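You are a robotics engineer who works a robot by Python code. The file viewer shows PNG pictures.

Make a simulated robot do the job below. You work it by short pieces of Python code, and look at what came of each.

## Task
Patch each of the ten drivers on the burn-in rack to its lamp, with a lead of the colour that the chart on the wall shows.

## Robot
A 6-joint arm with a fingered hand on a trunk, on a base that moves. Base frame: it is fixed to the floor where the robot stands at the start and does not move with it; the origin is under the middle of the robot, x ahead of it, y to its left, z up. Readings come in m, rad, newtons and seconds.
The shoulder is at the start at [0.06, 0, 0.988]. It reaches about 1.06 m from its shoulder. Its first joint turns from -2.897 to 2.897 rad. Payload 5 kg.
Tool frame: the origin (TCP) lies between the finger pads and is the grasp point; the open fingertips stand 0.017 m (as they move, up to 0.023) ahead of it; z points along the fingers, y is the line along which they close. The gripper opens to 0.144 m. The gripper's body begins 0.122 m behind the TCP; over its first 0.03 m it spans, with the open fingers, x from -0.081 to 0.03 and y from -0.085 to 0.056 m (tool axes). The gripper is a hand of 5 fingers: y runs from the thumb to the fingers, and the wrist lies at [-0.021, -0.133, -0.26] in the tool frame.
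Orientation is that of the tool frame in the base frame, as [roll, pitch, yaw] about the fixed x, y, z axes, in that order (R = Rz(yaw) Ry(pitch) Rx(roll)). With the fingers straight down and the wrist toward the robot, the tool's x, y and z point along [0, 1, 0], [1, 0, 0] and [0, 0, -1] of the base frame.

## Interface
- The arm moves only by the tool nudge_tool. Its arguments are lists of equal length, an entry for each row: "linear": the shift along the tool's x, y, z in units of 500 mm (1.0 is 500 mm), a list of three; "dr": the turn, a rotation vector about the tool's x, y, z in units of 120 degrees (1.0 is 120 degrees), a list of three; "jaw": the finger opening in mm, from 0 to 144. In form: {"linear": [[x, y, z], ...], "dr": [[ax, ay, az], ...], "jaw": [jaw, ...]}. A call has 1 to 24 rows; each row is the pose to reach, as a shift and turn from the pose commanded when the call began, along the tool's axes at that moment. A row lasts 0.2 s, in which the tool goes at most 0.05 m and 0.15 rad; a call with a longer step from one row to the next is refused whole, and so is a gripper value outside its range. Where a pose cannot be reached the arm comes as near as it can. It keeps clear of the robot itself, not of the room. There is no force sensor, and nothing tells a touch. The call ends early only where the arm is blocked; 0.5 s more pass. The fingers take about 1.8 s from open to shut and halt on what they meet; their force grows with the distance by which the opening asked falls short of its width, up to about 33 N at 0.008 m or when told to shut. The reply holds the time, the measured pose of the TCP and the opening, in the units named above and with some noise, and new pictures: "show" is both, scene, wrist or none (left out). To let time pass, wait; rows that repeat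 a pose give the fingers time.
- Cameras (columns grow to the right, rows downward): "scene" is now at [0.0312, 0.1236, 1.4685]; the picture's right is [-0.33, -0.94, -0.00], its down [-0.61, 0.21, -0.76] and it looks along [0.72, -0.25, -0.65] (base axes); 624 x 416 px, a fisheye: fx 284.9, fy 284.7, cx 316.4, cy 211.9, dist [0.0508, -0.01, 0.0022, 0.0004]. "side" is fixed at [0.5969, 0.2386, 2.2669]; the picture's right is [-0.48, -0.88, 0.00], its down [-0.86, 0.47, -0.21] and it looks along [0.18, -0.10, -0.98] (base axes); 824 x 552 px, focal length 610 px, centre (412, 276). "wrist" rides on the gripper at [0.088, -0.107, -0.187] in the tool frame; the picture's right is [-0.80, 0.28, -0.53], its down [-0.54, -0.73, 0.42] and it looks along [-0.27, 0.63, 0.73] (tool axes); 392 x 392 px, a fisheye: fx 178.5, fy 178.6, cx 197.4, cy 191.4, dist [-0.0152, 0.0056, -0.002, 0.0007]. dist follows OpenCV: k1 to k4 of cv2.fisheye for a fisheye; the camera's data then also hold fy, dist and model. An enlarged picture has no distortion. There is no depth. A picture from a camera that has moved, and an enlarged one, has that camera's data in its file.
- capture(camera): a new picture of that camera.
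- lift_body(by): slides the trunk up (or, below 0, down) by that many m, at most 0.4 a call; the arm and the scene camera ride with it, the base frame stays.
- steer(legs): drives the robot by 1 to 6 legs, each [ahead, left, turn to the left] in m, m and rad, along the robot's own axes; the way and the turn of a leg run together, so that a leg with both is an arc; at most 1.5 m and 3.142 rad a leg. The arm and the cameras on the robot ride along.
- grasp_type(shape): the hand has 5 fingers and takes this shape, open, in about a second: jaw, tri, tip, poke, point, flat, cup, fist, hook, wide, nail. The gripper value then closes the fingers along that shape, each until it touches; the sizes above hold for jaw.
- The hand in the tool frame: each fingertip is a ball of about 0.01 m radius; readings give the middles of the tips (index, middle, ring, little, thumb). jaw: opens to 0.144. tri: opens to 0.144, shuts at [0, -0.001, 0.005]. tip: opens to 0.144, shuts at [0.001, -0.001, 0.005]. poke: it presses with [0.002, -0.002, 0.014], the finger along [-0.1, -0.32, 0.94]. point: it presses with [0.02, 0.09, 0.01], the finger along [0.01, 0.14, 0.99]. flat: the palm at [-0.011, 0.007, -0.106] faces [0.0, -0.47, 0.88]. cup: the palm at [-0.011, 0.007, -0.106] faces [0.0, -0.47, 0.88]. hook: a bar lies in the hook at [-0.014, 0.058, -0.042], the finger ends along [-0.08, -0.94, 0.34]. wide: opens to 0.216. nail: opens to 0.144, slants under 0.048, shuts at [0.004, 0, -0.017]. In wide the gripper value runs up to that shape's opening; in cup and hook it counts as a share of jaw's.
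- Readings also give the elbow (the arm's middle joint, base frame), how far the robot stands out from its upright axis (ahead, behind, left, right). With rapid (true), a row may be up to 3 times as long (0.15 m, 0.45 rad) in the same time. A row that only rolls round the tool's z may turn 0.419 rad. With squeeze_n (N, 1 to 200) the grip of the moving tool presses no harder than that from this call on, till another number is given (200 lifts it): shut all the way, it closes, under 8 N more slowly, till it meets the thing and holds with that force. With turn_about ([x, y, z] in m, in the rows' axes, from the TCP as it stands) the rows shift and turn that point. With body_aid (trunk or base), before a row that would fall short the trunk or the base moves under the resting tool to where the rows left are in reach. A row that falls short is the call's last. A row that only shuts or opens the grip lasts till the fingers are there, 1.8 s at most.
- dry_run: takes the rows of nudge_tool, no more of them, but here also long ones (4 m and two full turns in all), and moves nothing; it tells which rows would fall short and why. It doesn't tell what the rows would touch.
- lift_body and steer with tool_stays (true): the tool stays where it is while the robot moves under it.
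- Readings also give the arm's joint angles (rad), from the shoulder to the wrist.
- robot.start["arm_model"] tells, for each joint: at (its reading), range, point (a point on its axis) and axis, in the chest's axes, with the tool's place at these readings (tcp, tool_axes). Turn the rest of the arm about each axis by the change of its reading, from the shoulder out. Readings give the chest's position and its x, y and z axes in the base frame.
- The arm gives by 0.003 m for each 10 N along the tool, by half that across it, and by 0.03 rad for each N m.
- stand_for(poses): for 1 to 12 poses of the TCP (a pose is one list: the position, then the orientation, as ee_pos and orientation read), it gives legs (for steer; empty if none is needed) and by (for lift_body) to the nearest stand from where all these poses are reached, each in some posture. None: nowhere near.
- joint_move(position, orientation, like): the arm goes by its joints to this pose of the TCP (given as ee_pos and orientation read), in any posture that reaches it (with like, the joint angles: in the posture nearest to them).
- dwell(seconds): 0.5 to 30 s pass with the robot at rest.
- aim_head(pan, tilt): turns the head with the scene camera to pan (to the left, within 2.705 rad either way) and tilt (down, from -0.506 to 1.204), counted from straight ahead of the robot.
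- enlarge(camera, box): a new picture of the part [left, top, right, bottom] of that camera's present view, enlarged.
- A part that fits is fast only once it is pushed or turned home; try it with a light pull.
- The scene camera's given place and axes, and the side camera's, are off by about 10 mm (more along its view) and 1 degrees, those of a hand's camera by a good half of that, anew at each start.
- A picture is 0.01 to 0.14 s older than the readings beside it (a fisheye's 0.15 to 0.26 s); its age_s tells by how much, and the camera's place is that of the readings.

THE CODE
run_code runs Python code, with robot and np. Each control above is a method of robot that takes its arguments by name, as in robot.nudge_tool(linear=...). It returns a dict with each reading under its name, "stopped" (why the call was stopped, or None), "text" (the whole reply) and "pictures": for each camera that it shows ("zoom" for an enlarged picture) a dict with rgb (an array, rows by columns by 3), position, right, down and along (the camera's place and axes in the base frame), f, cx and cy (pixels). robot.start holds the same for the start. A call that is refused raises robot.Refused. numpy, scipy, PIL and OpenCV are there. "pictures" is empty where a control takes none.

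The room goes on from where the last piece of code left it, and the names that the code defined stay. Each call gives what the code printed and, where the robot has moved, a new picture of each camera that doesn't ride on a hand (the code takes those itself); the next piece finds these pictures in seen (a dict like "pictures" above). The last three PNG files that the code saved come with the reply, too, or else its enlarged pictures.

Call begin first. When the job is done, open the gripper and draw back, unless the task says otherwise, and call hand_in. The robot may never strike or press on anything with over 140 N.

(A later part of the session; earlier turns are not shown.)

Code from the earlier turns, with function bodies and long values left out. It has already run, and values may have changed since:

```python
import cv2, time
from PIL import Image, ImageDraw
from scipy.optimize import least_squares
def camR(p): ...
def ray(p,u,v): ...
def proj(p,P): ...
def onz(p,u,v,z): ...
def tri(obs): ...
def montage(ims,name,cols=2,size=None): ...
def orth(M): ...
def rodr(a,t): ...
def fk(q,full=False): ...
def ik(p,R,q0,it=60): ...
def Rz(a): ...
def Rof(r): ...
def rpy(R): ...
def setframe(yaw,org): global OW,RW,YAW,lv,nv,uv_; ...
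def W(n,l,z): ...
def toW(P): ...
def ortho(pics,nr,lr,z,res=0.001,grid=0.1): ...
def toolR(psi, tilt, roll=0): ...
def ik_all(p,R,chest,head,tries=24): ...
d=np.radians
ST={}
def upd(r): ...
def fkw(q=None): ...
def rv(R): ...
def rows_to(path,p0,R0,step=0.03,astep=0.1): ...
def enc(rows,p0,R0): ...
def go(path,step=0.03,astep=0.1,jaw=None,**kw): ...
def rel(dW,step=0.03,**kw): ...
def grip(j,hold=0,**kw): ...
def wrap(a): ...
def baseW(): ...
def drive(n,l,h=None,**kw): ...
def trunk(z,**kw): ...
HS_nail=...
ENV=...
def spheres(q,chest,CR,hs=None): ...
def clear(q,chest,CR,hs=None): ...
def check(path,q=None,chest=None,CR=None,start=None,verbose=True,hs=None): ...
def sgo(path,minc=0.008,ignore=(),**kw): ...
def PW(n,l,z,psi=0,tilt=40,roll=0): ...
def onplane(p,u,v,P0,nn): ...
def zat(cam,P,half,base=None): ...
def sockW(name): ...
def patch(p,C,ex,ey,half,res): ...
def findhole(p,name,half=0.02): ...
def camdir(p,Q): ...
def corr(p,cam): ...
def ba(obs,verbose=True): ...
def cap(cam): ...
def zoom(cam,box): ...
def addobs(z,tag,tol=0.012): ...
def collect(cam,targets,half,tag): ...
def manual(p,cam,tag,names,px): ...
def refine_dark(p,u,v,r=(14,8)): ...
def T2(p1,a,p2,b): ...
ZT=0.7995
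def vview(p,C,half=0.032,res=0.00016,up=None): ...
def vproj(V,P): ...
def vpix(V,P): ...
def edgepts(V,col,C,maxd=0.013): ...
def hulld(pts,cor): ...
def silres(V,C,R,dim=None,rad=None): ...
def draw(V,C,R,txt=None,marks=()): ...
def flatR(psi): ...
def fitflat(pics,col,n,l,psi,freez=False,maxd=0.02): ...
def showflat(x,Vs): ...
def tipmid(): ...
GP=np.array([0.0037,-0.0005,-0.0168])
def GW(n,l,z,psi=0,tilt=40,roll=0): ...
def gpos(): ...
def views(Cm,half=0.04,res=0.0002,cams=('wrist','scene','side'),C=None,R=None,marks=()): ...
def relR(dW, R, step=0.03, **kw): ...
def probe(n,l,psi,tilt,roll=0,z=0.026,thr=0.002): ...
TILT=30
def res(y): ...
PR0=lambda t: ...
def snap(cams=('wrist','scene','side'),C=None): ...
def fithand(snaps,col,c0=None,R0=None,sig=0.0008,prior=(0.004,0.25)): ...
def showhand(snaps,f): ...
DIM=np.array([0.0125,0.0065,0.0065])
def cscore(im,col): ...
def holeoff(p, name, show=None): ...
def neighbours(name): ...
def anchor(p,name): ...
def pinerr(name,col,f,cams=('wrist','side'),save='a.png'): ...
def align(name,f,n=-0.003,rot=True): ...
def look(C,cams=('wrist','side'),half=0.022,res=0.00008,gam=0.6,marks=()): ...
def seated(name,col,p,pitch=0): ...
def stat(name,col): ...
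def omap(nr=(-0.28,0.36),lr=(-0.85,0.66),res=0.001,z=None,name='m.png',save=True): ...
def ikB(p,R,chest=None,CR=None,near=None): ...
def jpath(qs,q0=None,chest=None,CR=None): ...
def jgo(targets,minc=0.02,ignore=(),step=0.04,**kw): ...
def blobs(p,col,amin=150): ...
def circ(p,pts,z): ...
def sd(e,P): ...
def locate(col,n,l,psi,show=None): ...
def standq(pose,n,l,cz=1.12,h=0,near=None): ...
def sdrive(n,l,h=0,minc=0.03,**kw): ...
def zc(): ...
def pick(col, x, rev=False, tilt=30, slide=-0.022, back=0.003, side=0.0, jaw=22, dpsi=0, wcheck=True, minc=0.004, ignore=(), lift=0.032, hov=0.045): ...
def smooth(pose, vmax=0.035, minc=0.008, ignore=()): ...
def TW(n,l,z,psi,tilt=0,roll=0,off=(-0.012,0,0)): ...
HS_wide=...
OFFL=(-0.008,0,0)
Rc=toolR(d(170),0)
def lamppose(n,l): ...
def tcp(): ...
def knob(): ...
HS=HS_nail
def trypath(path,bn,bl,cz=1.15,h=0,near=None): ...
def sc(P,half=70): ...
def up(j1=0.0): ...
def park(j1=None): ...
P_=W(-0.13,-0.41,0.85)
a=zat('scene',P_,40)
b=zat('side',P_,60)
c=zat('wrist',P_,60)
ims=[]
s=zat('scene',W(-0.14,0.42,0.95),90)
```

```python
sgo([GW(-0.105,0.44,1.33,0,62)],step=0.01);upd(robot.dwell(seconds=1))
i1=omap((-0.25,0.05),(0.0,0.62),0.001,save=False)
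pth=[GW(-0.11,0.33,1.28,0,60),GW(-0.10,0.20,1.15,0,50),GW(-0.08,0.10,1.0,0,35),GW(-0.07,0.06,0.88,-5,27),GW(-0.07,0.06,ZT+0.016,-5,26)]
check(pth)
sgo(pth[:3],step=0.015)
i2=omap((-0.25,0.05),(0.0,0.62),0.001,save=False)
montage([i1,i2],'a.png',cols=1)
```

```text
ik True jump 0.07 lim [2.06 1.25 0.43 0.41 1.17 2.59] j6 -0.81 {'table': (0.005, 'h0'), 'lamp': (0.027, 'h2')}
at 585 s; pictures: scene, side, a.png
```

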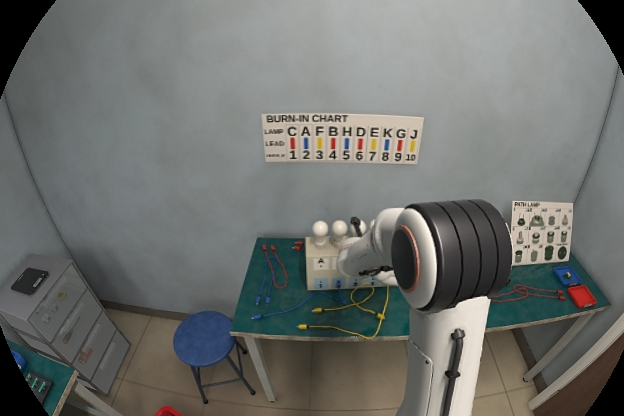

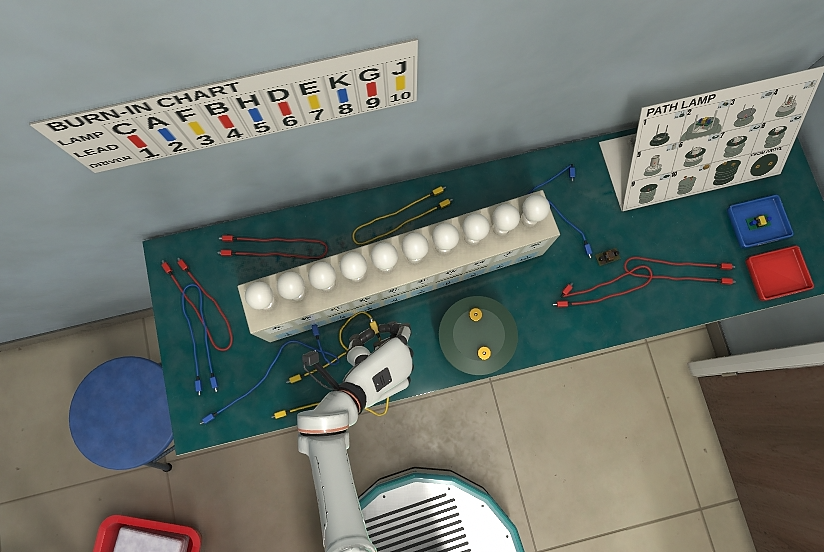

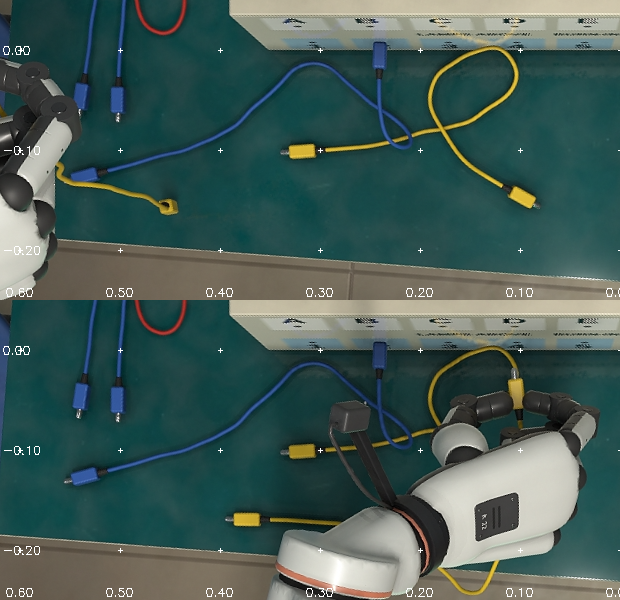

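```python
sgo([GW(-0.06,0.06,0.88,-5,27),GW(-0.055,0.05,ZT+0.017,-5,26)],step=0.015,ignore=('table',))
grip(26,hold=1);sgo([GW(-0.07,0.06,0.9,-5,30),GW(-0.1,0.08,1.0,0,35)],ignore=('table',))
park()
o=omap((-0.3,0.05),(-0.82,0.62),0.001)
```

```text
at 599 s; pictures: scene, side, m.png
```

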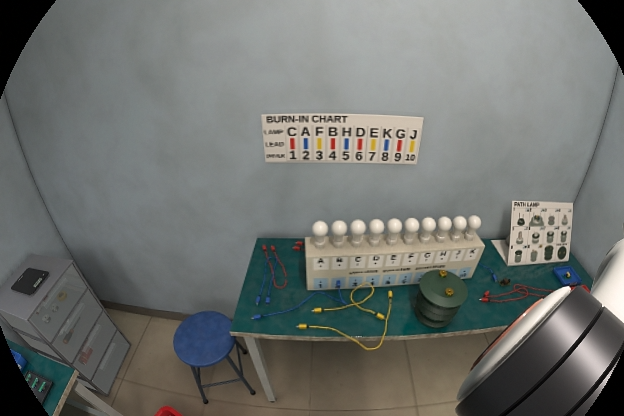

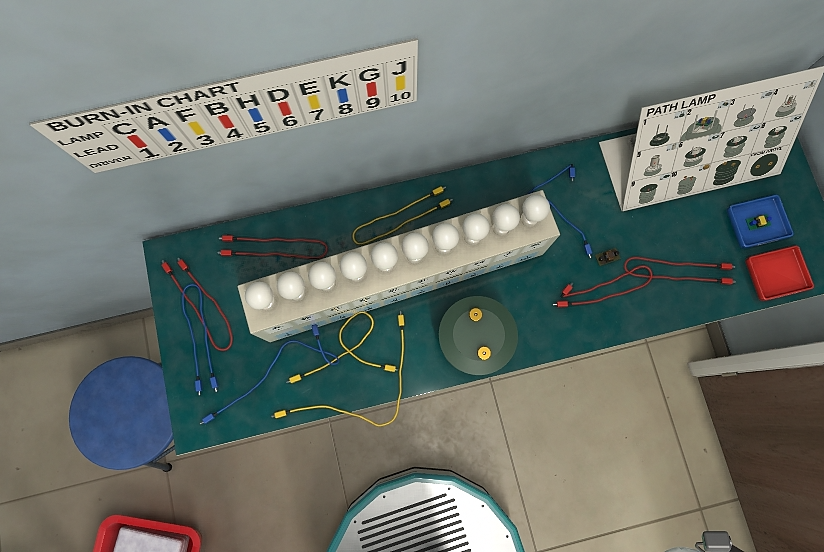

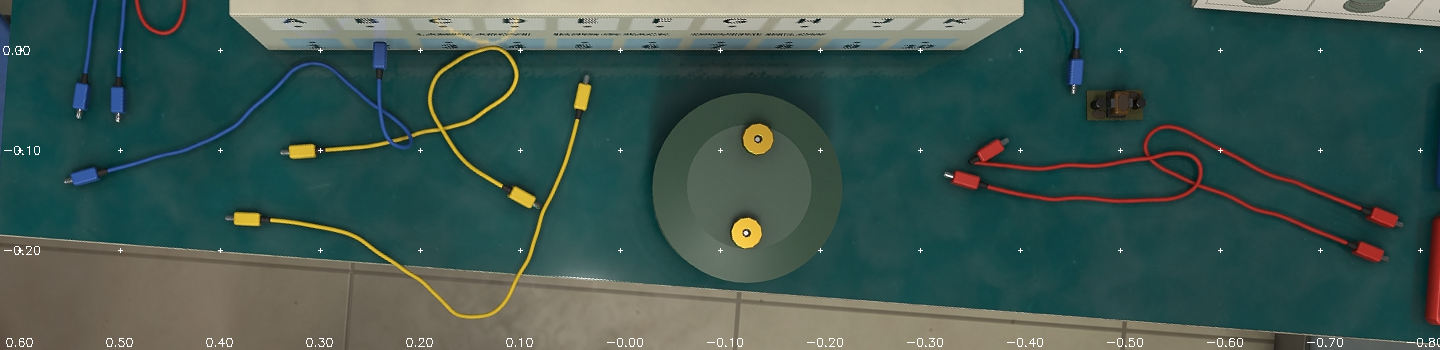

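```python
ra=locate('r',-0.13,-0.345,76);print(ra)
up(0);print(sdrive(-0.78,-0.33))
jgo([GW(-0.14,-0.38,0.98,76,32)])
ims=pick('r',ra,tilt=30,slide=0.024,side=0.002)
sn=snap(('wrist','side'));f=fithand(sn,'r');montage(ims+showhand(sn,f),'a.png',cols=3)
```

```text
[-0.1299 -0.3446  0.806  73.9976  0.0851]
[-0.7722 -0.3322  0.2361]
wrist-side diff mm [1.2 1.9] 0.1 res 0.08
land 0.0138 down 0.0121 xy err [-0.4  0.9] rot [ 0.003 -0.003 -0.002]
gap 0.0108 0.008
in hand: ctr(a,left,up)mm [-0.2 -0.9  1.4] rot(roll,pitchdown,yawleft)deg [ 2.3 -9.7  5.6] sig [0.6 0.6 1. ] [2.  2.1 0.8] offs [ 0.  -0.  -2.1  1.1]
at 623 s; pictures: scene, side, a.png
```

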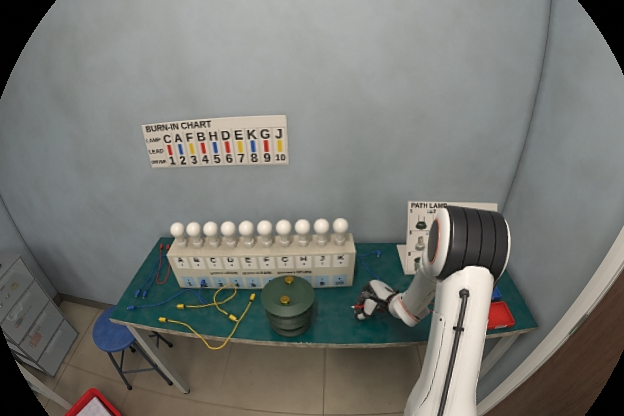

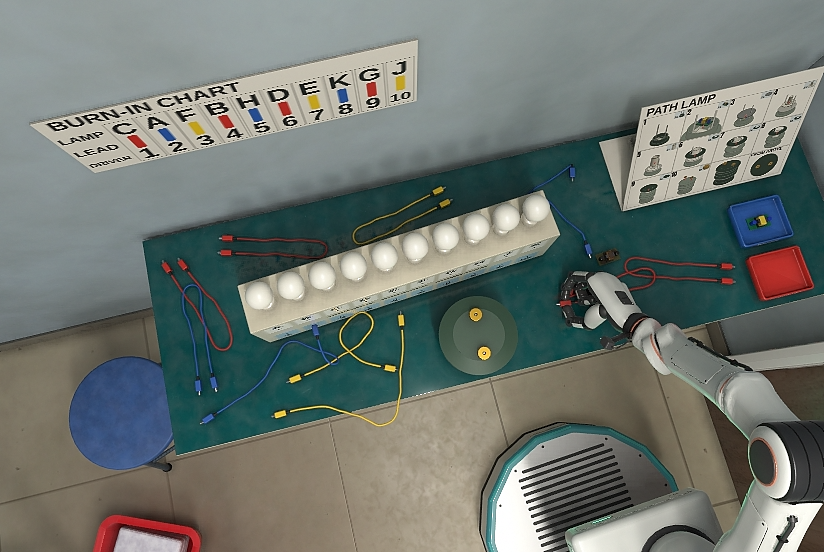

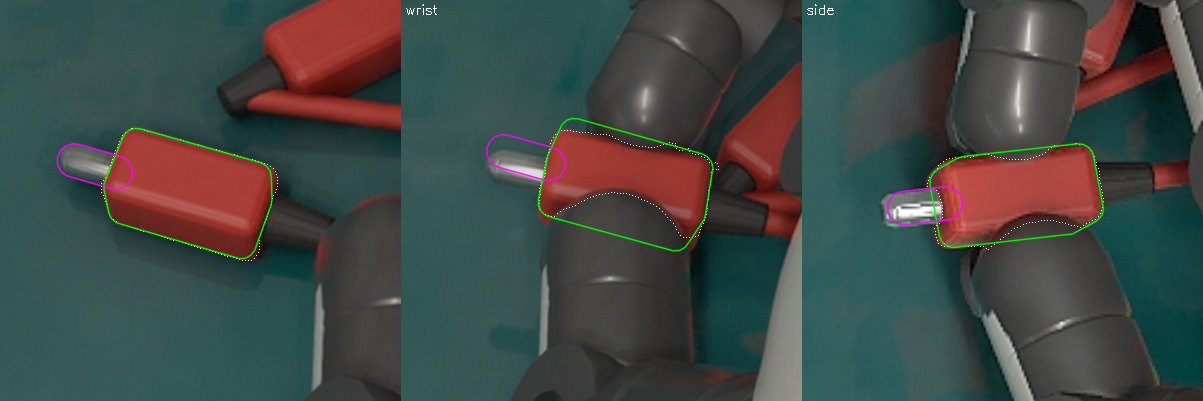

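```python
def cmask(im,col,res):
    f=cv2.GaussianBlur(im,(0,0),1.2).astype(np.float32);R,G,B=f[...,0],f[...,1],f[...,2]
    s=dict(r=R-np.maximum(G,B),y=np.minimum(R,G*1.15)-B,b=B-G)[col]
    k=int(0.0016/res)|1;lm=cv2.dilate(s,cv2.getStructuringElement(cv2.MORPH_ELLIPSE,(k,k)))
    return cscore(im,col)&(s>0.42*lm)
def edgepts(V,col,C,maxd=0.013):
    m=cmask(V['im'],col,V['res']).astype(np.uint8)
    m=cv2.morphologyEx(m,cv2.MORPH_CLOSE,cv2.getStructuringElement(cv2.MORPH_ELLIPSE,(7,7)))
    k=int(0.0055/V['res'])|1
    core=cv2.morphologyEx(m,cv2.MORPH_OPEN,cv2.getStructuringElement(cv2.MORPH_ELLIPSE,(k,k)))
    n,lab,st,cen=cv2.connectedComponentsWithStats(core)
    if n<2: return None
    c=vpix(V,C);dd=np.linalg.norm(cen[1:]-c,axis=1)*V['res'];i=1+dd.argmin()
    if dd.min()>maxd: return None
    k2=int(0.0025/V['res'])|1
    m=m&cv2.dilate((lab==i).astype(np.uint8),cv2.getStructuringElement(cv2.MORPH_ELLIPSE,(k2,k2)))
    cs,_=cv2.findContours(m,cv2.RETR_EXTERNAL,cv2.CHAIN_APPROX_NONE);c=max(cs,key=len)[:,0,:].astype(float)
    return (c[::3]-V['k'])*V['res']
def pinline(V,C,R):
    a=vproj(V,C+R[:,0]*(DIM[0]+0.003));b=vproj(V,C+R[:,0]*(DIM[0]+0.007));t=(b-a)/np.linalg.norm(b-a);nn=np.array([-t[1],t[0]])
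    us=np.arange(-0.0065,0.00651,0.0001);P=a[None,None]+np.linspace(0,1,20)[:,None,None]*(b-a)+us[None,:,None]*nn
    uv=(P/V['res']+V['k']).astype(np.float32);pr=cv2.remap(V['im'],uv[...,0],uv[...,1],cv2.INTER_LINEAR).astype(float)
    pr=np.log(np.median(pr,0)+8);lum=pr.mean(1,keepdims=True);ch=pr-lum
    g=np.linalg.norm(np.c_[np.gradient(lum,axis=0),4*np.gradient(ch,axis=0)],axis=1);g=np.convolve(g,np.ones(5)/5,'same')
    k=27;sc=np.sqrt(g[:-2*k]*g[2*k:]);u=us[k:-k];m=np.abs(u)<0.0025;i=np.argmax(np.where(m,sc,-1))
    return (a+b)/2+nn*u[i],nn,float(u[i]),float(sc[i]/np.median(sc[m]))
def fithand(snaps,col,c0=None,R0=None,sig=0.0008,prior=(0.004,0.25),usepin=True,quiet=False):
    R0=PR0(TILT) if R0 is None else R0;c0=GP+R0@[0.003,0,-0.003] if c0 is None else c0
    G=[]
    for s in snaps:
        C=s['p']+s['R']@c0;V=vview(s['pic'],C);V['pts']=edgepts(V,col,C,0.011);s['V']=V;s['pin']=None;s['off']=np.zeros(3)
        if V['pts'] is not None: G.append(s)
    if not G: return None
    def un(x): return c0+x[:3],R0@cv2.Rodrigues(x[3:6].copy())[0]
    def pose(x,k):
        c,R=un(x);s=G[k];V=s['V'];o=x[6+2*k:8+2*k];return s['p']+s['R']@c+o[0]*V['ex']+o[1]*V['ey'],s['R']@R
    def res(x,sc=0.0003):
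        out=[]
        for k,s in enumerate(G):
            V=s['V'];C,R=pose(x,k);e=silres(V,C,R)/sc
            e=np.where(e<0,-np.sqrt(e**2/(1+e**2)),np.sqrt(2*(np.sqrt(1+e**2)-1)))
            out+=[0.5*e,x[6+2*k:8+2*k]/(0.0001 if s['cam']=='wrist' else sig)]
            if s['pin'] is not None:
                e=(vproj(V,C+R[:,0]*(DIM[0]+0.005))-s['pin'][0])@s['pin'][1]/0.0004;out.append([3.5*np.sign(e)*np.sqrt(np.log1p(e*e))])
        return np.concatenate(out+[x[:3]/prior[0],x[3:6]/prior[1]])
    best=None;xs=np.r_[[1e-3]*3,[.05]*3,[1e-3]*2*len(G)]
    for r0 in(0,-0.3,0.3):
        x=np.zeros(6+2*len(G));x[3]=r0
        x=least_squares(res,x,args=(0.001,),x_scale=xs).x;s=least_squares(res,x,x_scale=xs)
        if best is None or s.cost<best.cost: best=s
    pins=[]
    if usepin:
        for k,s in enumerate(G):
            pl=pinline(s['V'],*pose(best.x,k));pins.append((round(pl[2]*1000,1),round(pl[3],1)))
            if pl[3]>1.6: s['pin']=pl
        best=least_squares(res,least_squares(res,best.x,args=(0.0006,),x_scale=xs).x,x_scale=xs)
    x=best.x;c,R=un(x)
    for k,s in enumerate(G): s['off']=x[6+2*k]*s['V']['ex']+x[7+2*k]*s['V']['ey']
    P0=PR0(TILT)
    if not quiet: print('in hand(%d views): ctr(a,left,up)'%len(G),(P0.T@(c-GP)*1000).round(1),'roll,pitchdown,yawleft',np.degrees(rv(P0.T@R)).round(1),'offs',(x[8:]*1000).round(1),'pins',pins)
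    return c,R
f=fithand(sn,'r');montage(showhand(sn,f),'a.png',cols=2)
```

```text
in hand(2 views): ctr(a,left,up) [-0.2 -0.4  0.1] roll,pitchdown,yawleft [-0.6 -1.1  4.4] offs [-2.   0.6] pins [(0.5, 3.7), (0.7, 5.3)]
at 623 s; pictures: a.png
```

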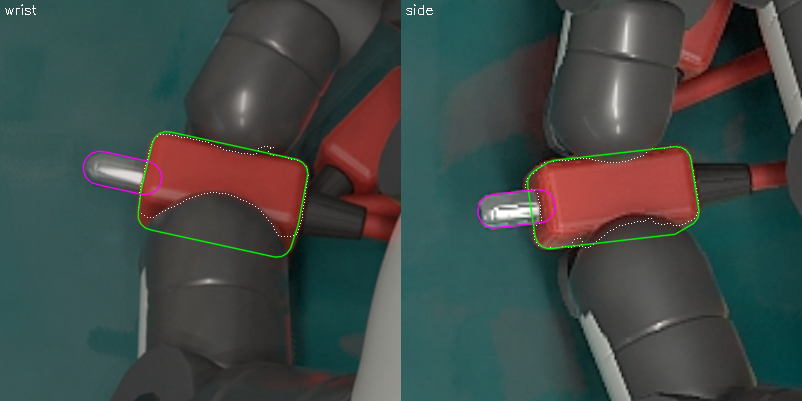

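```python
pth=[GW(-0.14,-0.40,0.95,60,40),GW(-0.13,-0.44,1.08,20,52),GW(-0.12,-0.45,1.3,0,58),GW(-0.12,-0.45,1.42,0,60)]
sgo(pth,step=0.015,ignore=('table',))
upd(robot.aim_head(pan=-0.3,tilt=0.7))
smooth(GW(-0.02,-0.63,1.38,0,60))
upd(robot.dwell(seconds=1))
i1=omap((-0.3,0.1),(-0.9,-0.3),0.001,save=False)
montage([i1,sc((-0.1,-0.6,0.9),60)],'a.png',size=450)
pth=[GW(-0.03,-0.65,1.32,0,60),GW(-0.07,-0.75,1.24,0,60),GW(-0.14,-0.74,1.1,20,55),GW(-0.19,-0.65,0.98,60,45),GW(-0.21,-0.6,0.88,85,30),GW(-0.21,-0.595,ZT+0.017,88,24)]
check(pth)
```

```text
ik True jump 1.0 lim [1.93 1.23 0.6  0.46 1.83 0.81] j6 -0.1 {'table': (0.005, 'h0')}
at 640 s; pictures: scene, side, a.png
```

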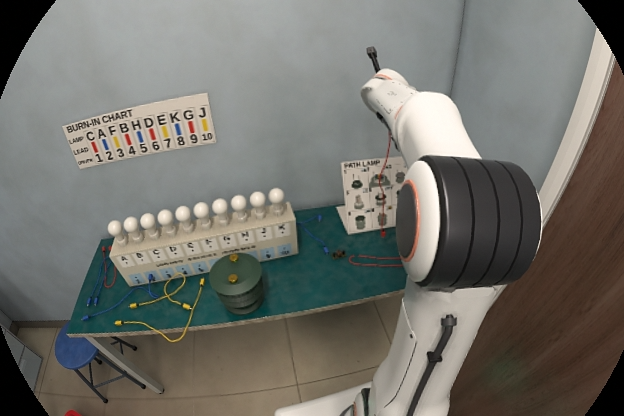

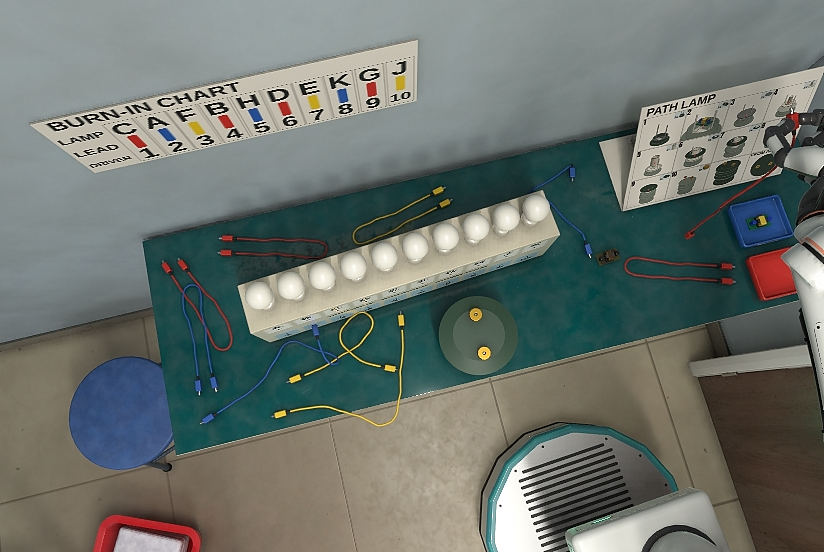

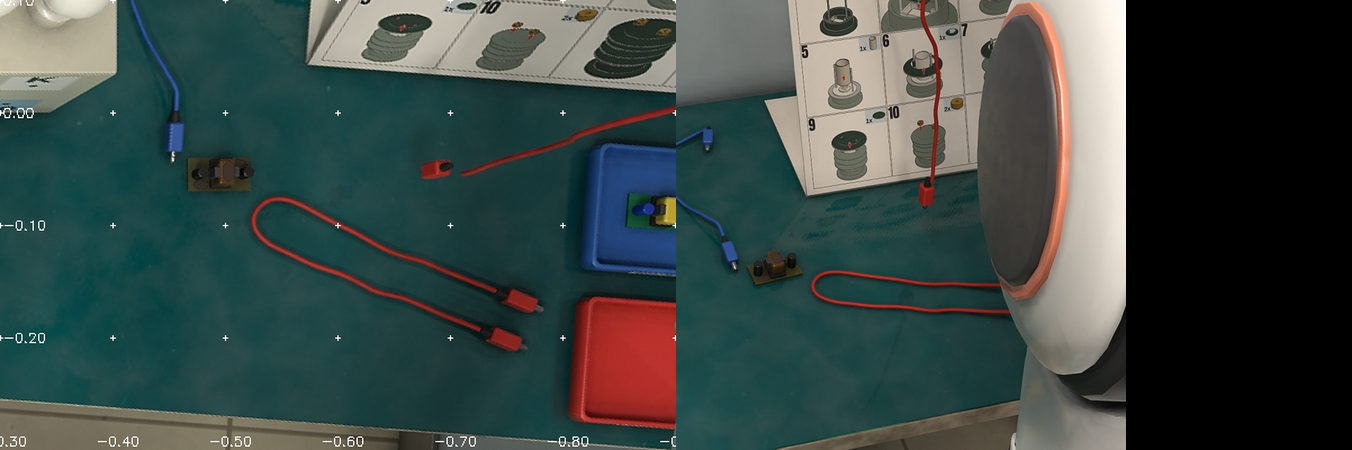

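```python
sgo([GW(-0.03,-0.62,1.32,0,60),GW(-0.07,-0.70,1.24,0,60),GW(-0.12,-0.70,1.1,5,60)],step=0.015)
jgo([GW(-0.17,-0.65,1.0,45,60),GW(-0.2,-0.61,0.92,80,40),GW(-0.21,-0.595,0.86,88,26)],step=0.02)
sgo([GW(-0.21,-0.595,ZT+0.016,88,24)],step=0.01,ignore=('table',))
grip(26,hold=1);sgo([GW(-0.21,-0.595,0.9,88,28)],ignore=('table',))
up(-0.3)
o=omap((-0.3,0.1),(-0.9,-0.3),0.001)
```

```text
at 672 s; pictures: scene, side, m.png
```

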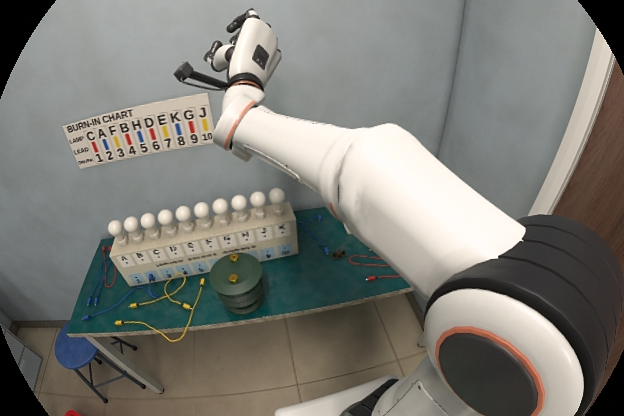

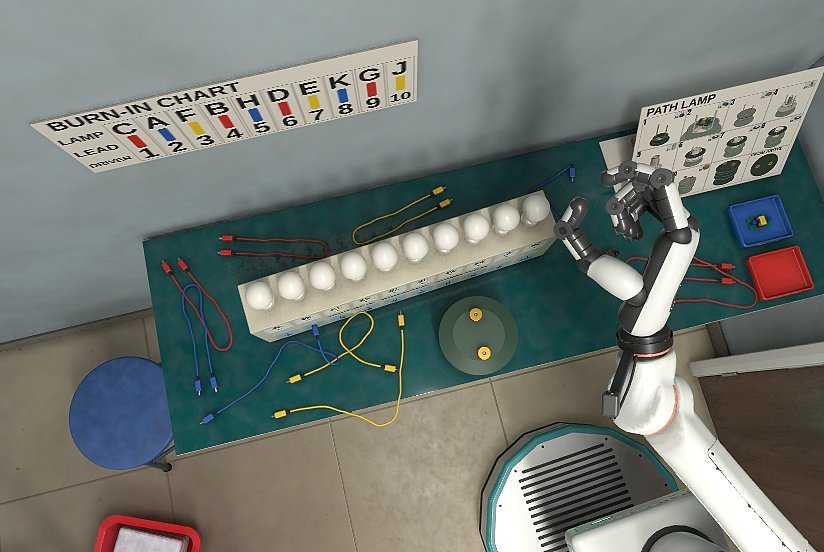

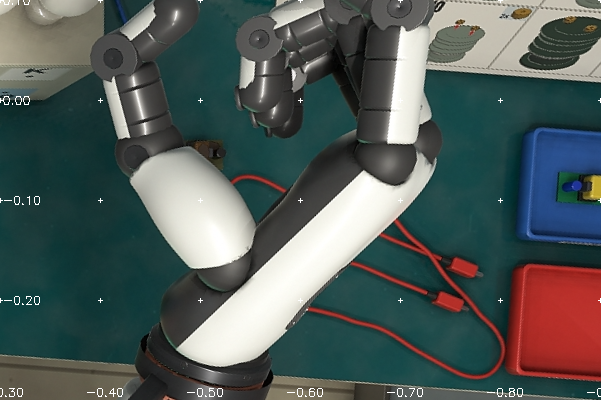

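```python
print(sdrive(-0.68,-0.3));trunk(1.17)
def lampgrip(n,l,psi=170):
    global HS,Rc
    qh=ikB(*TW(n,l,1.10,psi,off=OFFL),near=np.array([0,0.3,0,1.8,-1.8,-1,1.5]))
    jgo([np.array([qh[0],-0.05,0,1.9,0,-0.9,0.9]),qh])
    upd(robot.grasp_type(shape='wide'));HS=HS_wide;grip(216,hold=1,squeeze_n=200)
    sgo([TW(n,l,0.99,psi,off=OFFL)],step=0.02)
    sgo([TW(n,l,0.921,psi,off=OFFL)],step=0.01,ignore=('lamp',))
    Rc=toolR(d(psi),0)
    grip(190);grip(178);grip(120,hold=3);print(ST['gap'],ST['tips'].ravel())
def lampc(): return (toW(ST['p']+ST['R']@np.array(OFFL))+toW(fkw()[0]+fkw()[1]@np.array(OFFL)))/2
lampgrip(-0.1476,-0.1077)
upd(robot.aim_head(pan=-0.1,tilt=0.9))
c0=lampc();relR([0,0,0.005],Rc,step=0.002);cum=np.array([0,0,0.005]);ims=[sc((-0.15,-0.13,0.88),60)]
for k in range(3):
    relR([0,-0.01,0],Rc,step=0.003);cum+=[0,-0.01,0];print(cum*1000,((lampc()-c0)*1000).round(1),ST['gap'],rv(Rc.T@ST['R']).round(3),ST['tips'][[0,1,2,4],1:].ravel())
    if ST['gap']<0.155: break
ims.append(sc((-0.15,-0.13,0.88),60));montage(ims,'a.png')
```

```text
[-0.6783 -0.2997  0.2361]
0.1568 [ 0.011   0.0908  0.0001 -0.0161  0.084   0.0043 -0.0412  0.0839 -0.0004 -0.0615  0.0773 -0.0257  0.0038 -0.085   0.    ]
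[  0. -10.   5.] [ 0.  -3.8  2.3] 0.1354 [-0.001  0.007 -0.005] [ 0.0972 -0.0023  0.0892  0.0025  0.0886 -0.0016 -0.0815  0.0021]
at 696 s; pictures: scene, side, a.png
```

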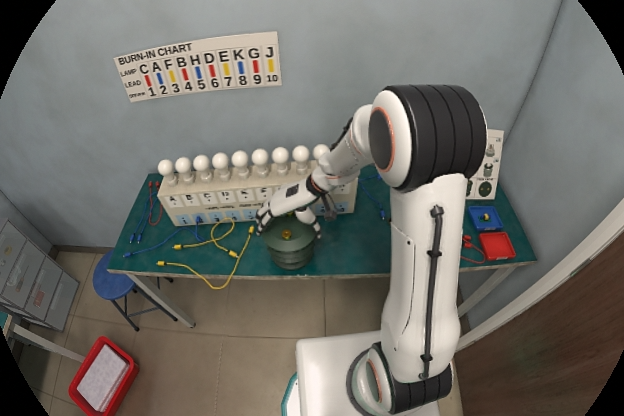

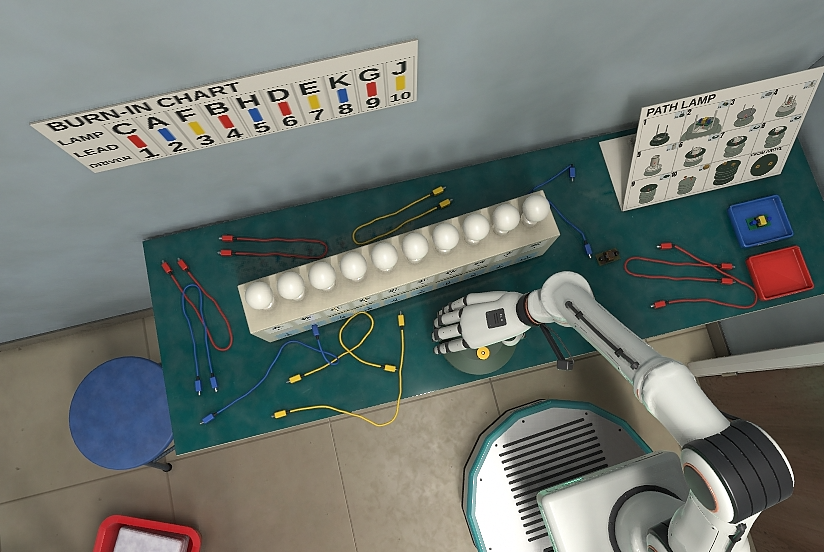

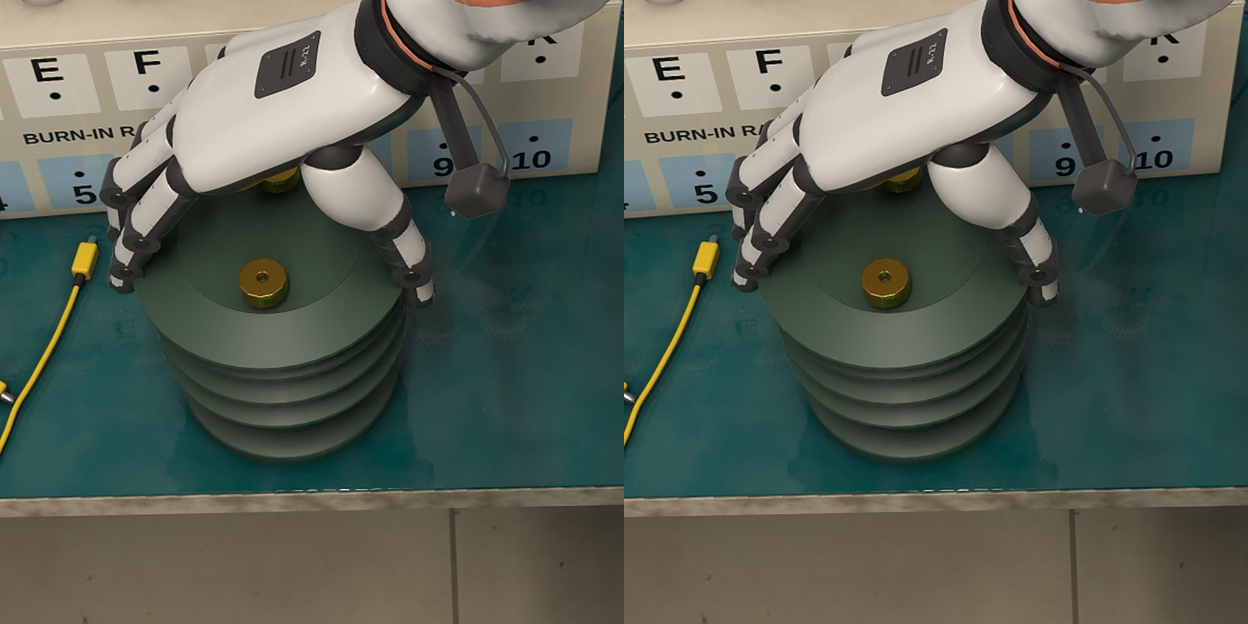

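```python
sb=cap('scene')
def knob():
    z=zat('scene',W(-0.189,-0.12,0.965),35,sb);bl=sorted(blobs(z,'y',800),key=lambda b:np.linalg.norm(b[0]-312));return toW(onz(z,*bl[0][0],0.964))[:2].round(4)
print(knob())
for st in ([0,0,0.003],[0,-0.005,0],[0,-0.005,0],[0,-0.005,0]):
    relR(st,Rc,step=0.003);cum+=st;print(cum*1000,((lampc()-c0)*1000).round(1),ST['gap'],rv(Rc.T@ST['R']).round(3),ST['tips'][[0,1,2,4],1:].ravel(),knob())
    if abs((lampc()-c0)[1]-cum[1])>0.011: break
Image.fromarray(sc((-0.15,-0.13,0.88),60)).save('a.png')
```

```text
[-0.1871 -0.1005]
[  0. -10.   8.] [-0.3 -3.8  2.3] 0.1515 [ 0.004  0.008 -0.002] [ 0.0957 -0.0014  0.0885  0.0024  0.0886 -0.0016 -0.0816  0.002 ] [-0.1875 -0.1011]
[  0. -15.   8.] [-0.5 -8.2  4.5] 0.1515 [-0.003  0.009 -0.006] [ 0.096  -0.0018  0.089   0.0031  0.0886 -0.0016 -0.0813  0.002 ] [-0.1862 -0.1058]
[  0. -20.   8.] [ -0.1 -12.4   5.8] 0.1352 [-0.005  0.006 -0.011] [ 0.0993 -0.0025  0.091   0.0019  0.0892 -0.0025 -0.0798  0.0021] [-0.1843 -0.1089]
[  0. -25.   8.] [ -0.  -16.7   6.3] 0.1347 [-0.015  0.005 -0.012] [ 0.0991 -0.0034  0.092   0.0018  0.0906 -0.0021 -0.0767  0.0025] [-0.183  -0.1122]
at 699 s; pictures: scene, side, a.png
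```

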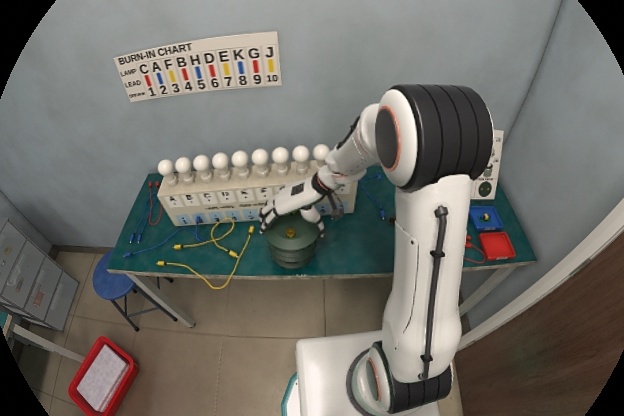

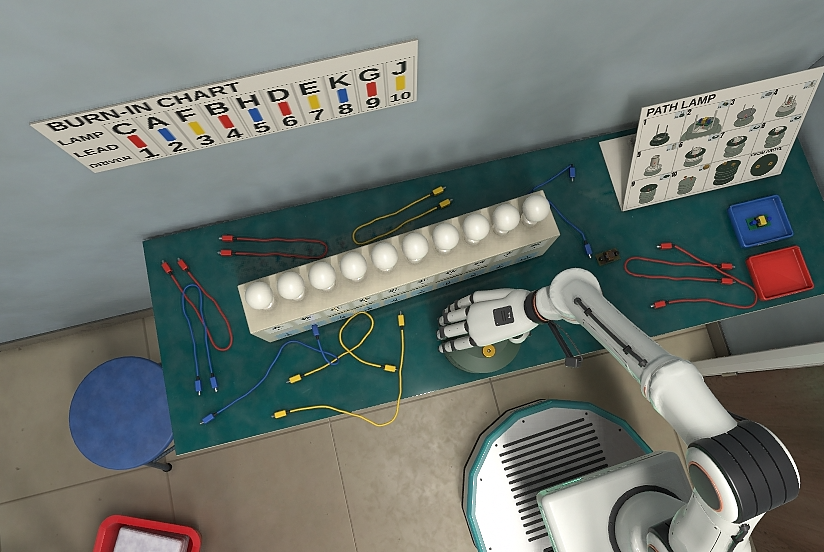

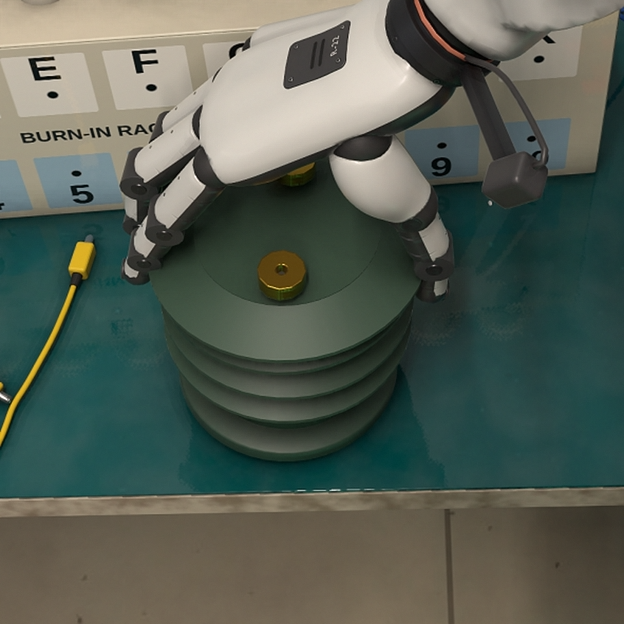

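```python
relR([0,0.023,-0.004],Rc,step=0.002);print(((lampc()-c0)*1000).round(1),knob())
relR([0,0.0,-0.004],Rc,step=0.002)
grip(216,hold=1)
sgo([TW(-0.1475,-0.1105,1.08,170,off=OFFL)],ignore=('lamp',),step=0.015)
sgo([TW(-0.2,-0.3,1.1,150,off=OFFL)])
K,_=lamppose(-0.1475,-0.1105);c=(K[0]+K[1])/2;print(K,c);ENV['lamp']=('cyl',c[0],c[1],0.087,0.972)
r=upd(robot.grasp_type(shape='fist'));print(r['fingertips'],r['finger_gap'])
r=grip(0,hold=1,squeeze_n=200);print(r['fingertips'],r['finger_gap'])
upd(robot.aim_head(pan=-0.1,tilt=0.7))
Cc=ST['p']+ST['R']@[-0.02,0,-0.08]
sz=zat('scene',Cc,70);im,_=patch(sz,ST['p']+ST['R']@[0.01,0,-0.08],-ST['R'][:,1],ST['R'][:,2],0.12,0.0005)
im=np.ascontiguousarray(im)
for y in np.arange(-0.1,0.11,0.02):
    for z in np.arange(-0.18,0.03,0.02): cv2.drawMarker(im,(int(240-y/0.0005),int(240+(z+0.08)/0.0005)),(255,255,0) if abs(y)>1e-6 and abs(z)>1e-6 else (255,0,0),cv2.MARKER_CROSS,4,1)
montage([im,zat('wrist',Cc,90)['rgb'],zat('side',Cc,70)['rgb']],'a.png',cols=3,size=480)
```

```text
[-0.2 -2.5  2.4] [-0.1869 -0.1008]
[array([-0.1045, -0.1109,  0.9695]), array([-0.1877, -0.1008,  0.9695])] [-0.1461 -0.1058  0.9695]
[[0.0086, -0.0086, -0.0758], [-0.0135, -0.0119, -0.0747], [-0.036, -0.014, -0.085], [-0.0539, -0.0152, -0.0867], [0.0294, 0.028, -0.0269]] 0.0
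[[0.0086, -0.0076, -0.0818], [-0.0139, -0.0101, -0.0822], [-0.0357, -0.0144, -0.0892], [-0.0524, -0.0144, -0.0957], [0.0273, 0.026, -0.0274]] 0.0
at 713 s; pictures: scene, side
```

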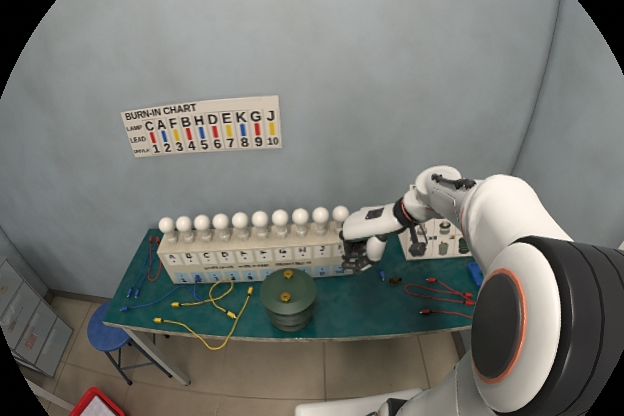

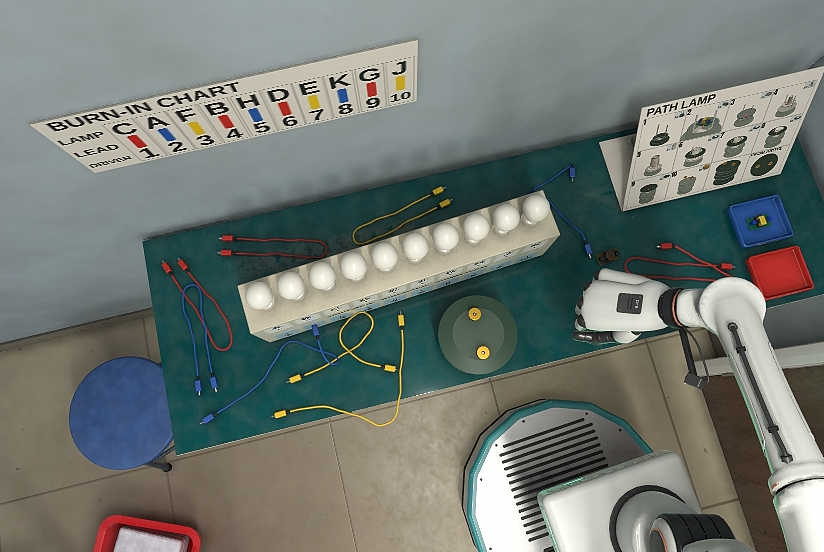

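View /workdir/runs/start0/a.png

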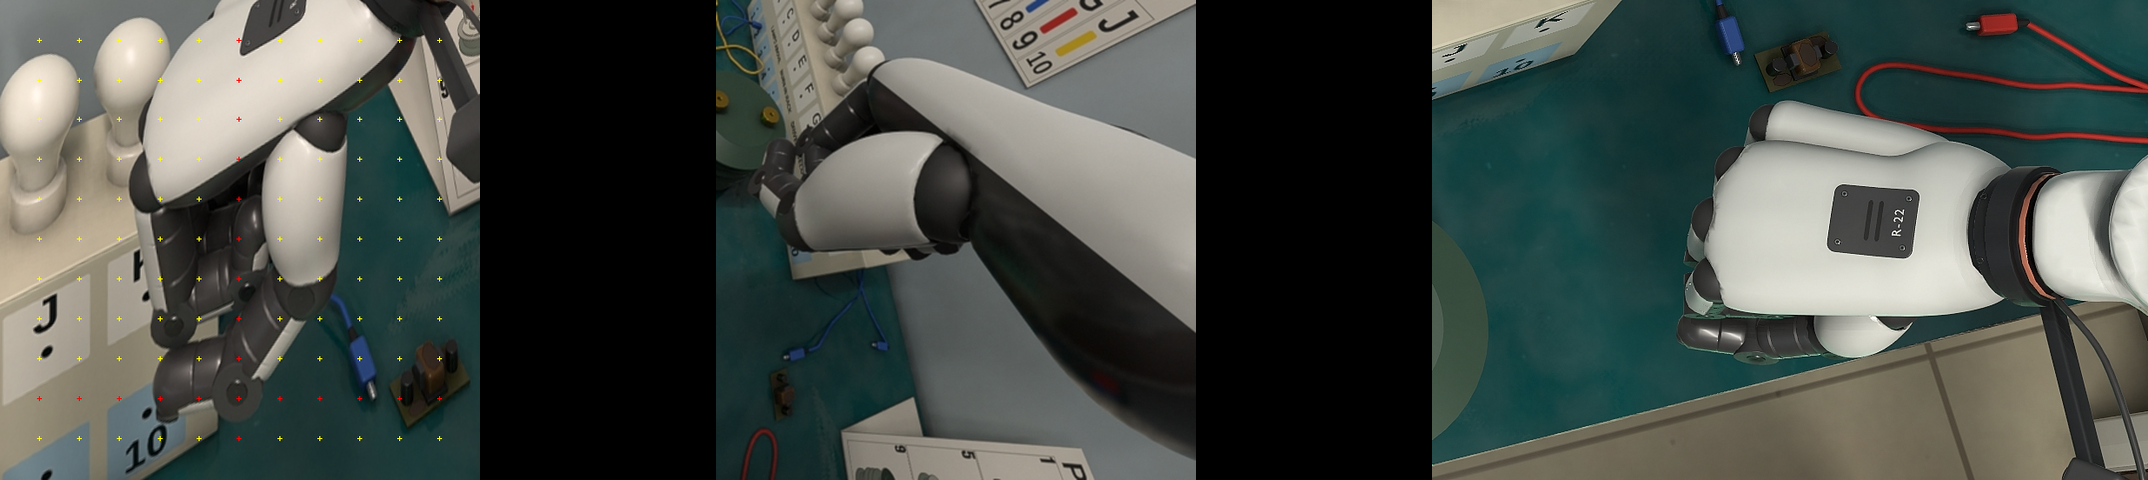

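```python
upd(robot.aim_head(pan=0.2,tilt=0.9))
sl=zat('scene',W(c[0],c[1],0.88),50);im=np.ascontiguousarray(sl['rgb'].copy())
t=np.linspace(0,2*np.pi,90)
for z,r_ in [(0.943,0.086),(0.918,0.082),(0.89,0.082),(0.862,0.082),(0.81,0.074)]:
    P=np.array([W(c[0]+r_*np.cos(a),c[1]+r_*np.sin(a),z) for a in t]);q=proj(sl,P)
    for u in q[30:62:2]: cv2.circle(im,(int(u[0]),int(u[1])),1,(255,255,0),-1)
Image.fromarray(im).save('a.png')
HS_fist=np.array([[0.028,0.027,-0.027,.011],[0.027,0.0,-0.025,.013],[0.022,-0.03,-0.06,.017],[0.015,-0.035,-0.10,.022],[0.009,0.035,-0.04,.012],[-0.014,0.035,-0.037,.012],[-0.038,0.03,-0.045,.012],[-0.062,0.02,-0.06,.012],[0.01,0.043,-0.105,.014],[-0.015,0.043,-0.105,.014],[-0.04,0.035,-0.108,.014],[-0.066,0.025,-0.112,.014]]+HS_nail[18:].tolist())
HS=HS_fist
PP=np.array([-0.018,0.035,-0.038])
def FW(n,l,z,psi=0,tilt=12,roll=-30):
    R=toolR(d(psi),d(tilt),d(roll));return (W(n,l,z)-R@PP,R)
p_,R_=FW(-0.147,-0.008,0.85);C=toW(p_+HS[:,:3]@R_.T);print(np.c_[C,C[:,2]-HS[:,3]-ZT].round(3))
for st in [(-0.72,-0.15,1.15),(-0.72,-0.3,1.15),(-0.72,-0.05,1.15)]:
    trypath([FW(-0.147,0.02,1.05),FW(-0.147,0.02,0.85),FW(-0.178,-0.36,0.85),FW(-0.178,-0.33,1.05)],*st,near=np.array([0,0.6,0,1.8,2,-1,0]))
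```

```text
[[-0.1   -0.002  0.845  0.034]
 [-0.1    0.021  0.83   0.017]
 [-0.112  0.063  0.843  0.027]
 [-0.128  0.086  0.873  0.052]
 [-0.121 -0.004  0.857  0.045]
 [-0.143 -0.008  0.85   0.038]
 [-0.168 -0.002  0.85   0.038]
 [-0.195  0.011  0.853  0.042]
 [-0.134  0.021  0.916  0.102]
 [-0.158  0.018  0.911  0.098]
 [-0.183  0.024  0.905  0.092]
 [-0.209  0.032  0.899  0.086]
 [-0.145  0.055  0.929  0.101]
 [-0.174  0.052  0.923  0.094]
 [-0.203  0.057  0.913  0.086]
 [-0.157  0.115  0.933  0.099]
 [-0.201  0.11   0.924  0.088]
 [-0.183  0.166  0.932  0.087]
 [-0.191  0.214  0.944  0.099]
 [-0.072  0.215  0.931  0.103]
 [-0.118  0.222  0.939  0.124]]
(-0.72, -0.15, 1.15) None 
(-0.72, -0.3, 1.15) None 
(-0.72, -0.05, 1.15) [-0.61  0.64  1.7   2.77 -1.93  0.11] ik True jump 0.08 lim [2.25 1.   0.41 0.1  0.93 2.69] j6 -1.31 {'table': (0.017, 'h1'), 'lamp': (-0.095, 'h3')}
at 715 s; pictures: scene, side, a.png
```

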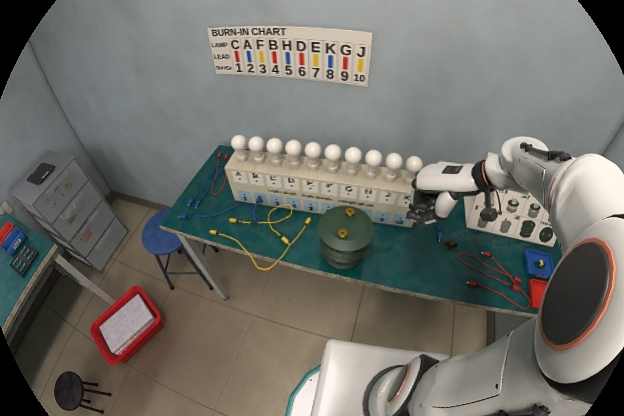

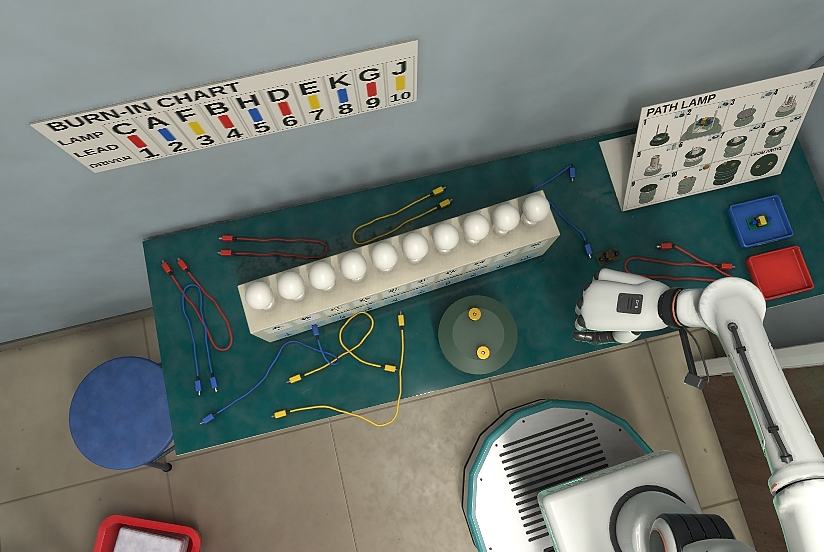

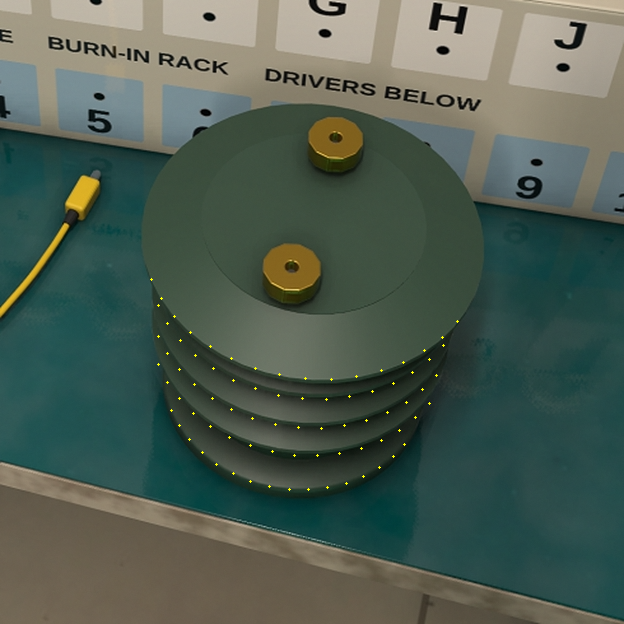

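```python
up(0);print(sdrive(-0.72,0.0));trunk(1.15)
FR=dict(psi=0,tilt=14,roll=-20)
jgo([FW(-0.146,0.03,1.08,0,30,-15)])
sgo([FW(-0.146,0.01,1.0,**FR),FW(-0.146,0.005,0.86,**FR)],step=0.015,minc=0.004)
Rc=FW(0,0,0,**FR)[1]
def ppos(): return (toW(ST['p']+ST['R']@PP)+toW(fkw()[0]+fkw()[1]@PP))/2
def tcp(): return (toW(ST['p'])+toW(fkw()[0]))/2
LC=c[:2].copy()
def lampnow():
    global LC
    K,dl=lamppose(*LC)
    if len(K)==2:
        K=sorted(K,key=lambda k:-k[0]);LC=((K[0]+K[1])/2)[:2];return LC.round(4),round(np.degrees(np.arctan2(*(K[0]-K[1])[[1,0]])),1),round(np.linalg.norm(K[0]-K[1]),4)
    return K
t0_=tcp();cum=np.zeros(3);print(lampnow())
for k in range(7):
    st=np.array([0,-0.008 if k<2 else -0.005,0]);relR(st,Rc,step=0.003);cum+=st;lag=tcp()-t0_-cum
    print(cum[1],'lag',(lag*1000).round(1),'rot',rv(Rc.T@ST['R']).round(3),lampnow(),ST['tips'][1])
    if lag[1]>0.0155 or ST['r']['stopped']: break
Image.fromarray(zat('side',W(*LC,0.9),75)['rgb']).save('a.png')
```

```text
[-0.7196  0.0006 -0.2795]
(array([-0.1461, -0.1059]), np.float64(-7.0), np.float64(0.0838))
-0.008 lag [ 0.5  0.3 -0.4] rot [ 0.003  0.002 -0.004] (array([-0.1461, -0.1059]), np.float64(-7.0), np.float64(0.0838)) [-0.0139 -0.0101 -0.0822]
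-0.016 lag [-0.7  0.3 -1.1] rot [ 0.003  0.002 -0.004] (array([-0.1461, -0.1059]), np.float64(-7.0), np.float64(0.0838)) [-0.0139 -0.0101 -0.0822]
-0.021 lag [ 0.4 -0.1 -0.2] rot [ 0.003  0.002 -0.004] (array([-0.1461, -0.1059]), np.float64(-7.0), np.float64(0.0838)) [-0.0139 -0.0101 -0.0822]
-0.026000000000000002 lag [ 0.5  0.2 -1.2] rot [ 0.003  0.002 -0.003] (array([-0.1461, -0.1059]), np.float64(-7.0), np.float64(0.0838)) [-0.0139 -0.0101 -0.0822]
-0.031000000000000003 lag [ 1.5  2.1 -0.6] rot [-0.005  0.001 -0.001] (array([-0.1461, -0.1059]), np.float64(-7.0), np.float64(0.0838)) [-0.0136 -0.0112 -0.0823]
-0.036000000000000004 lag [ 1.3  4.3 -0. ] rot [-0.016  0.003  0.003] (array([-0.1461, -0.1059]), np.float64(-7.0), np.float64(0.0839)) [-0.0143 -0.0112 -0.0837]
-0.041 lag [1.9 7.4 1.7] rot [-0.038 -0.003  0.004] (array([-0.146 , -0.1065]), np.float64(-7.1), np.float64(0.0838)) [-0.0128 -0.0106 -0.0818]
at 742 s; pictures: scene, side, a.png
```

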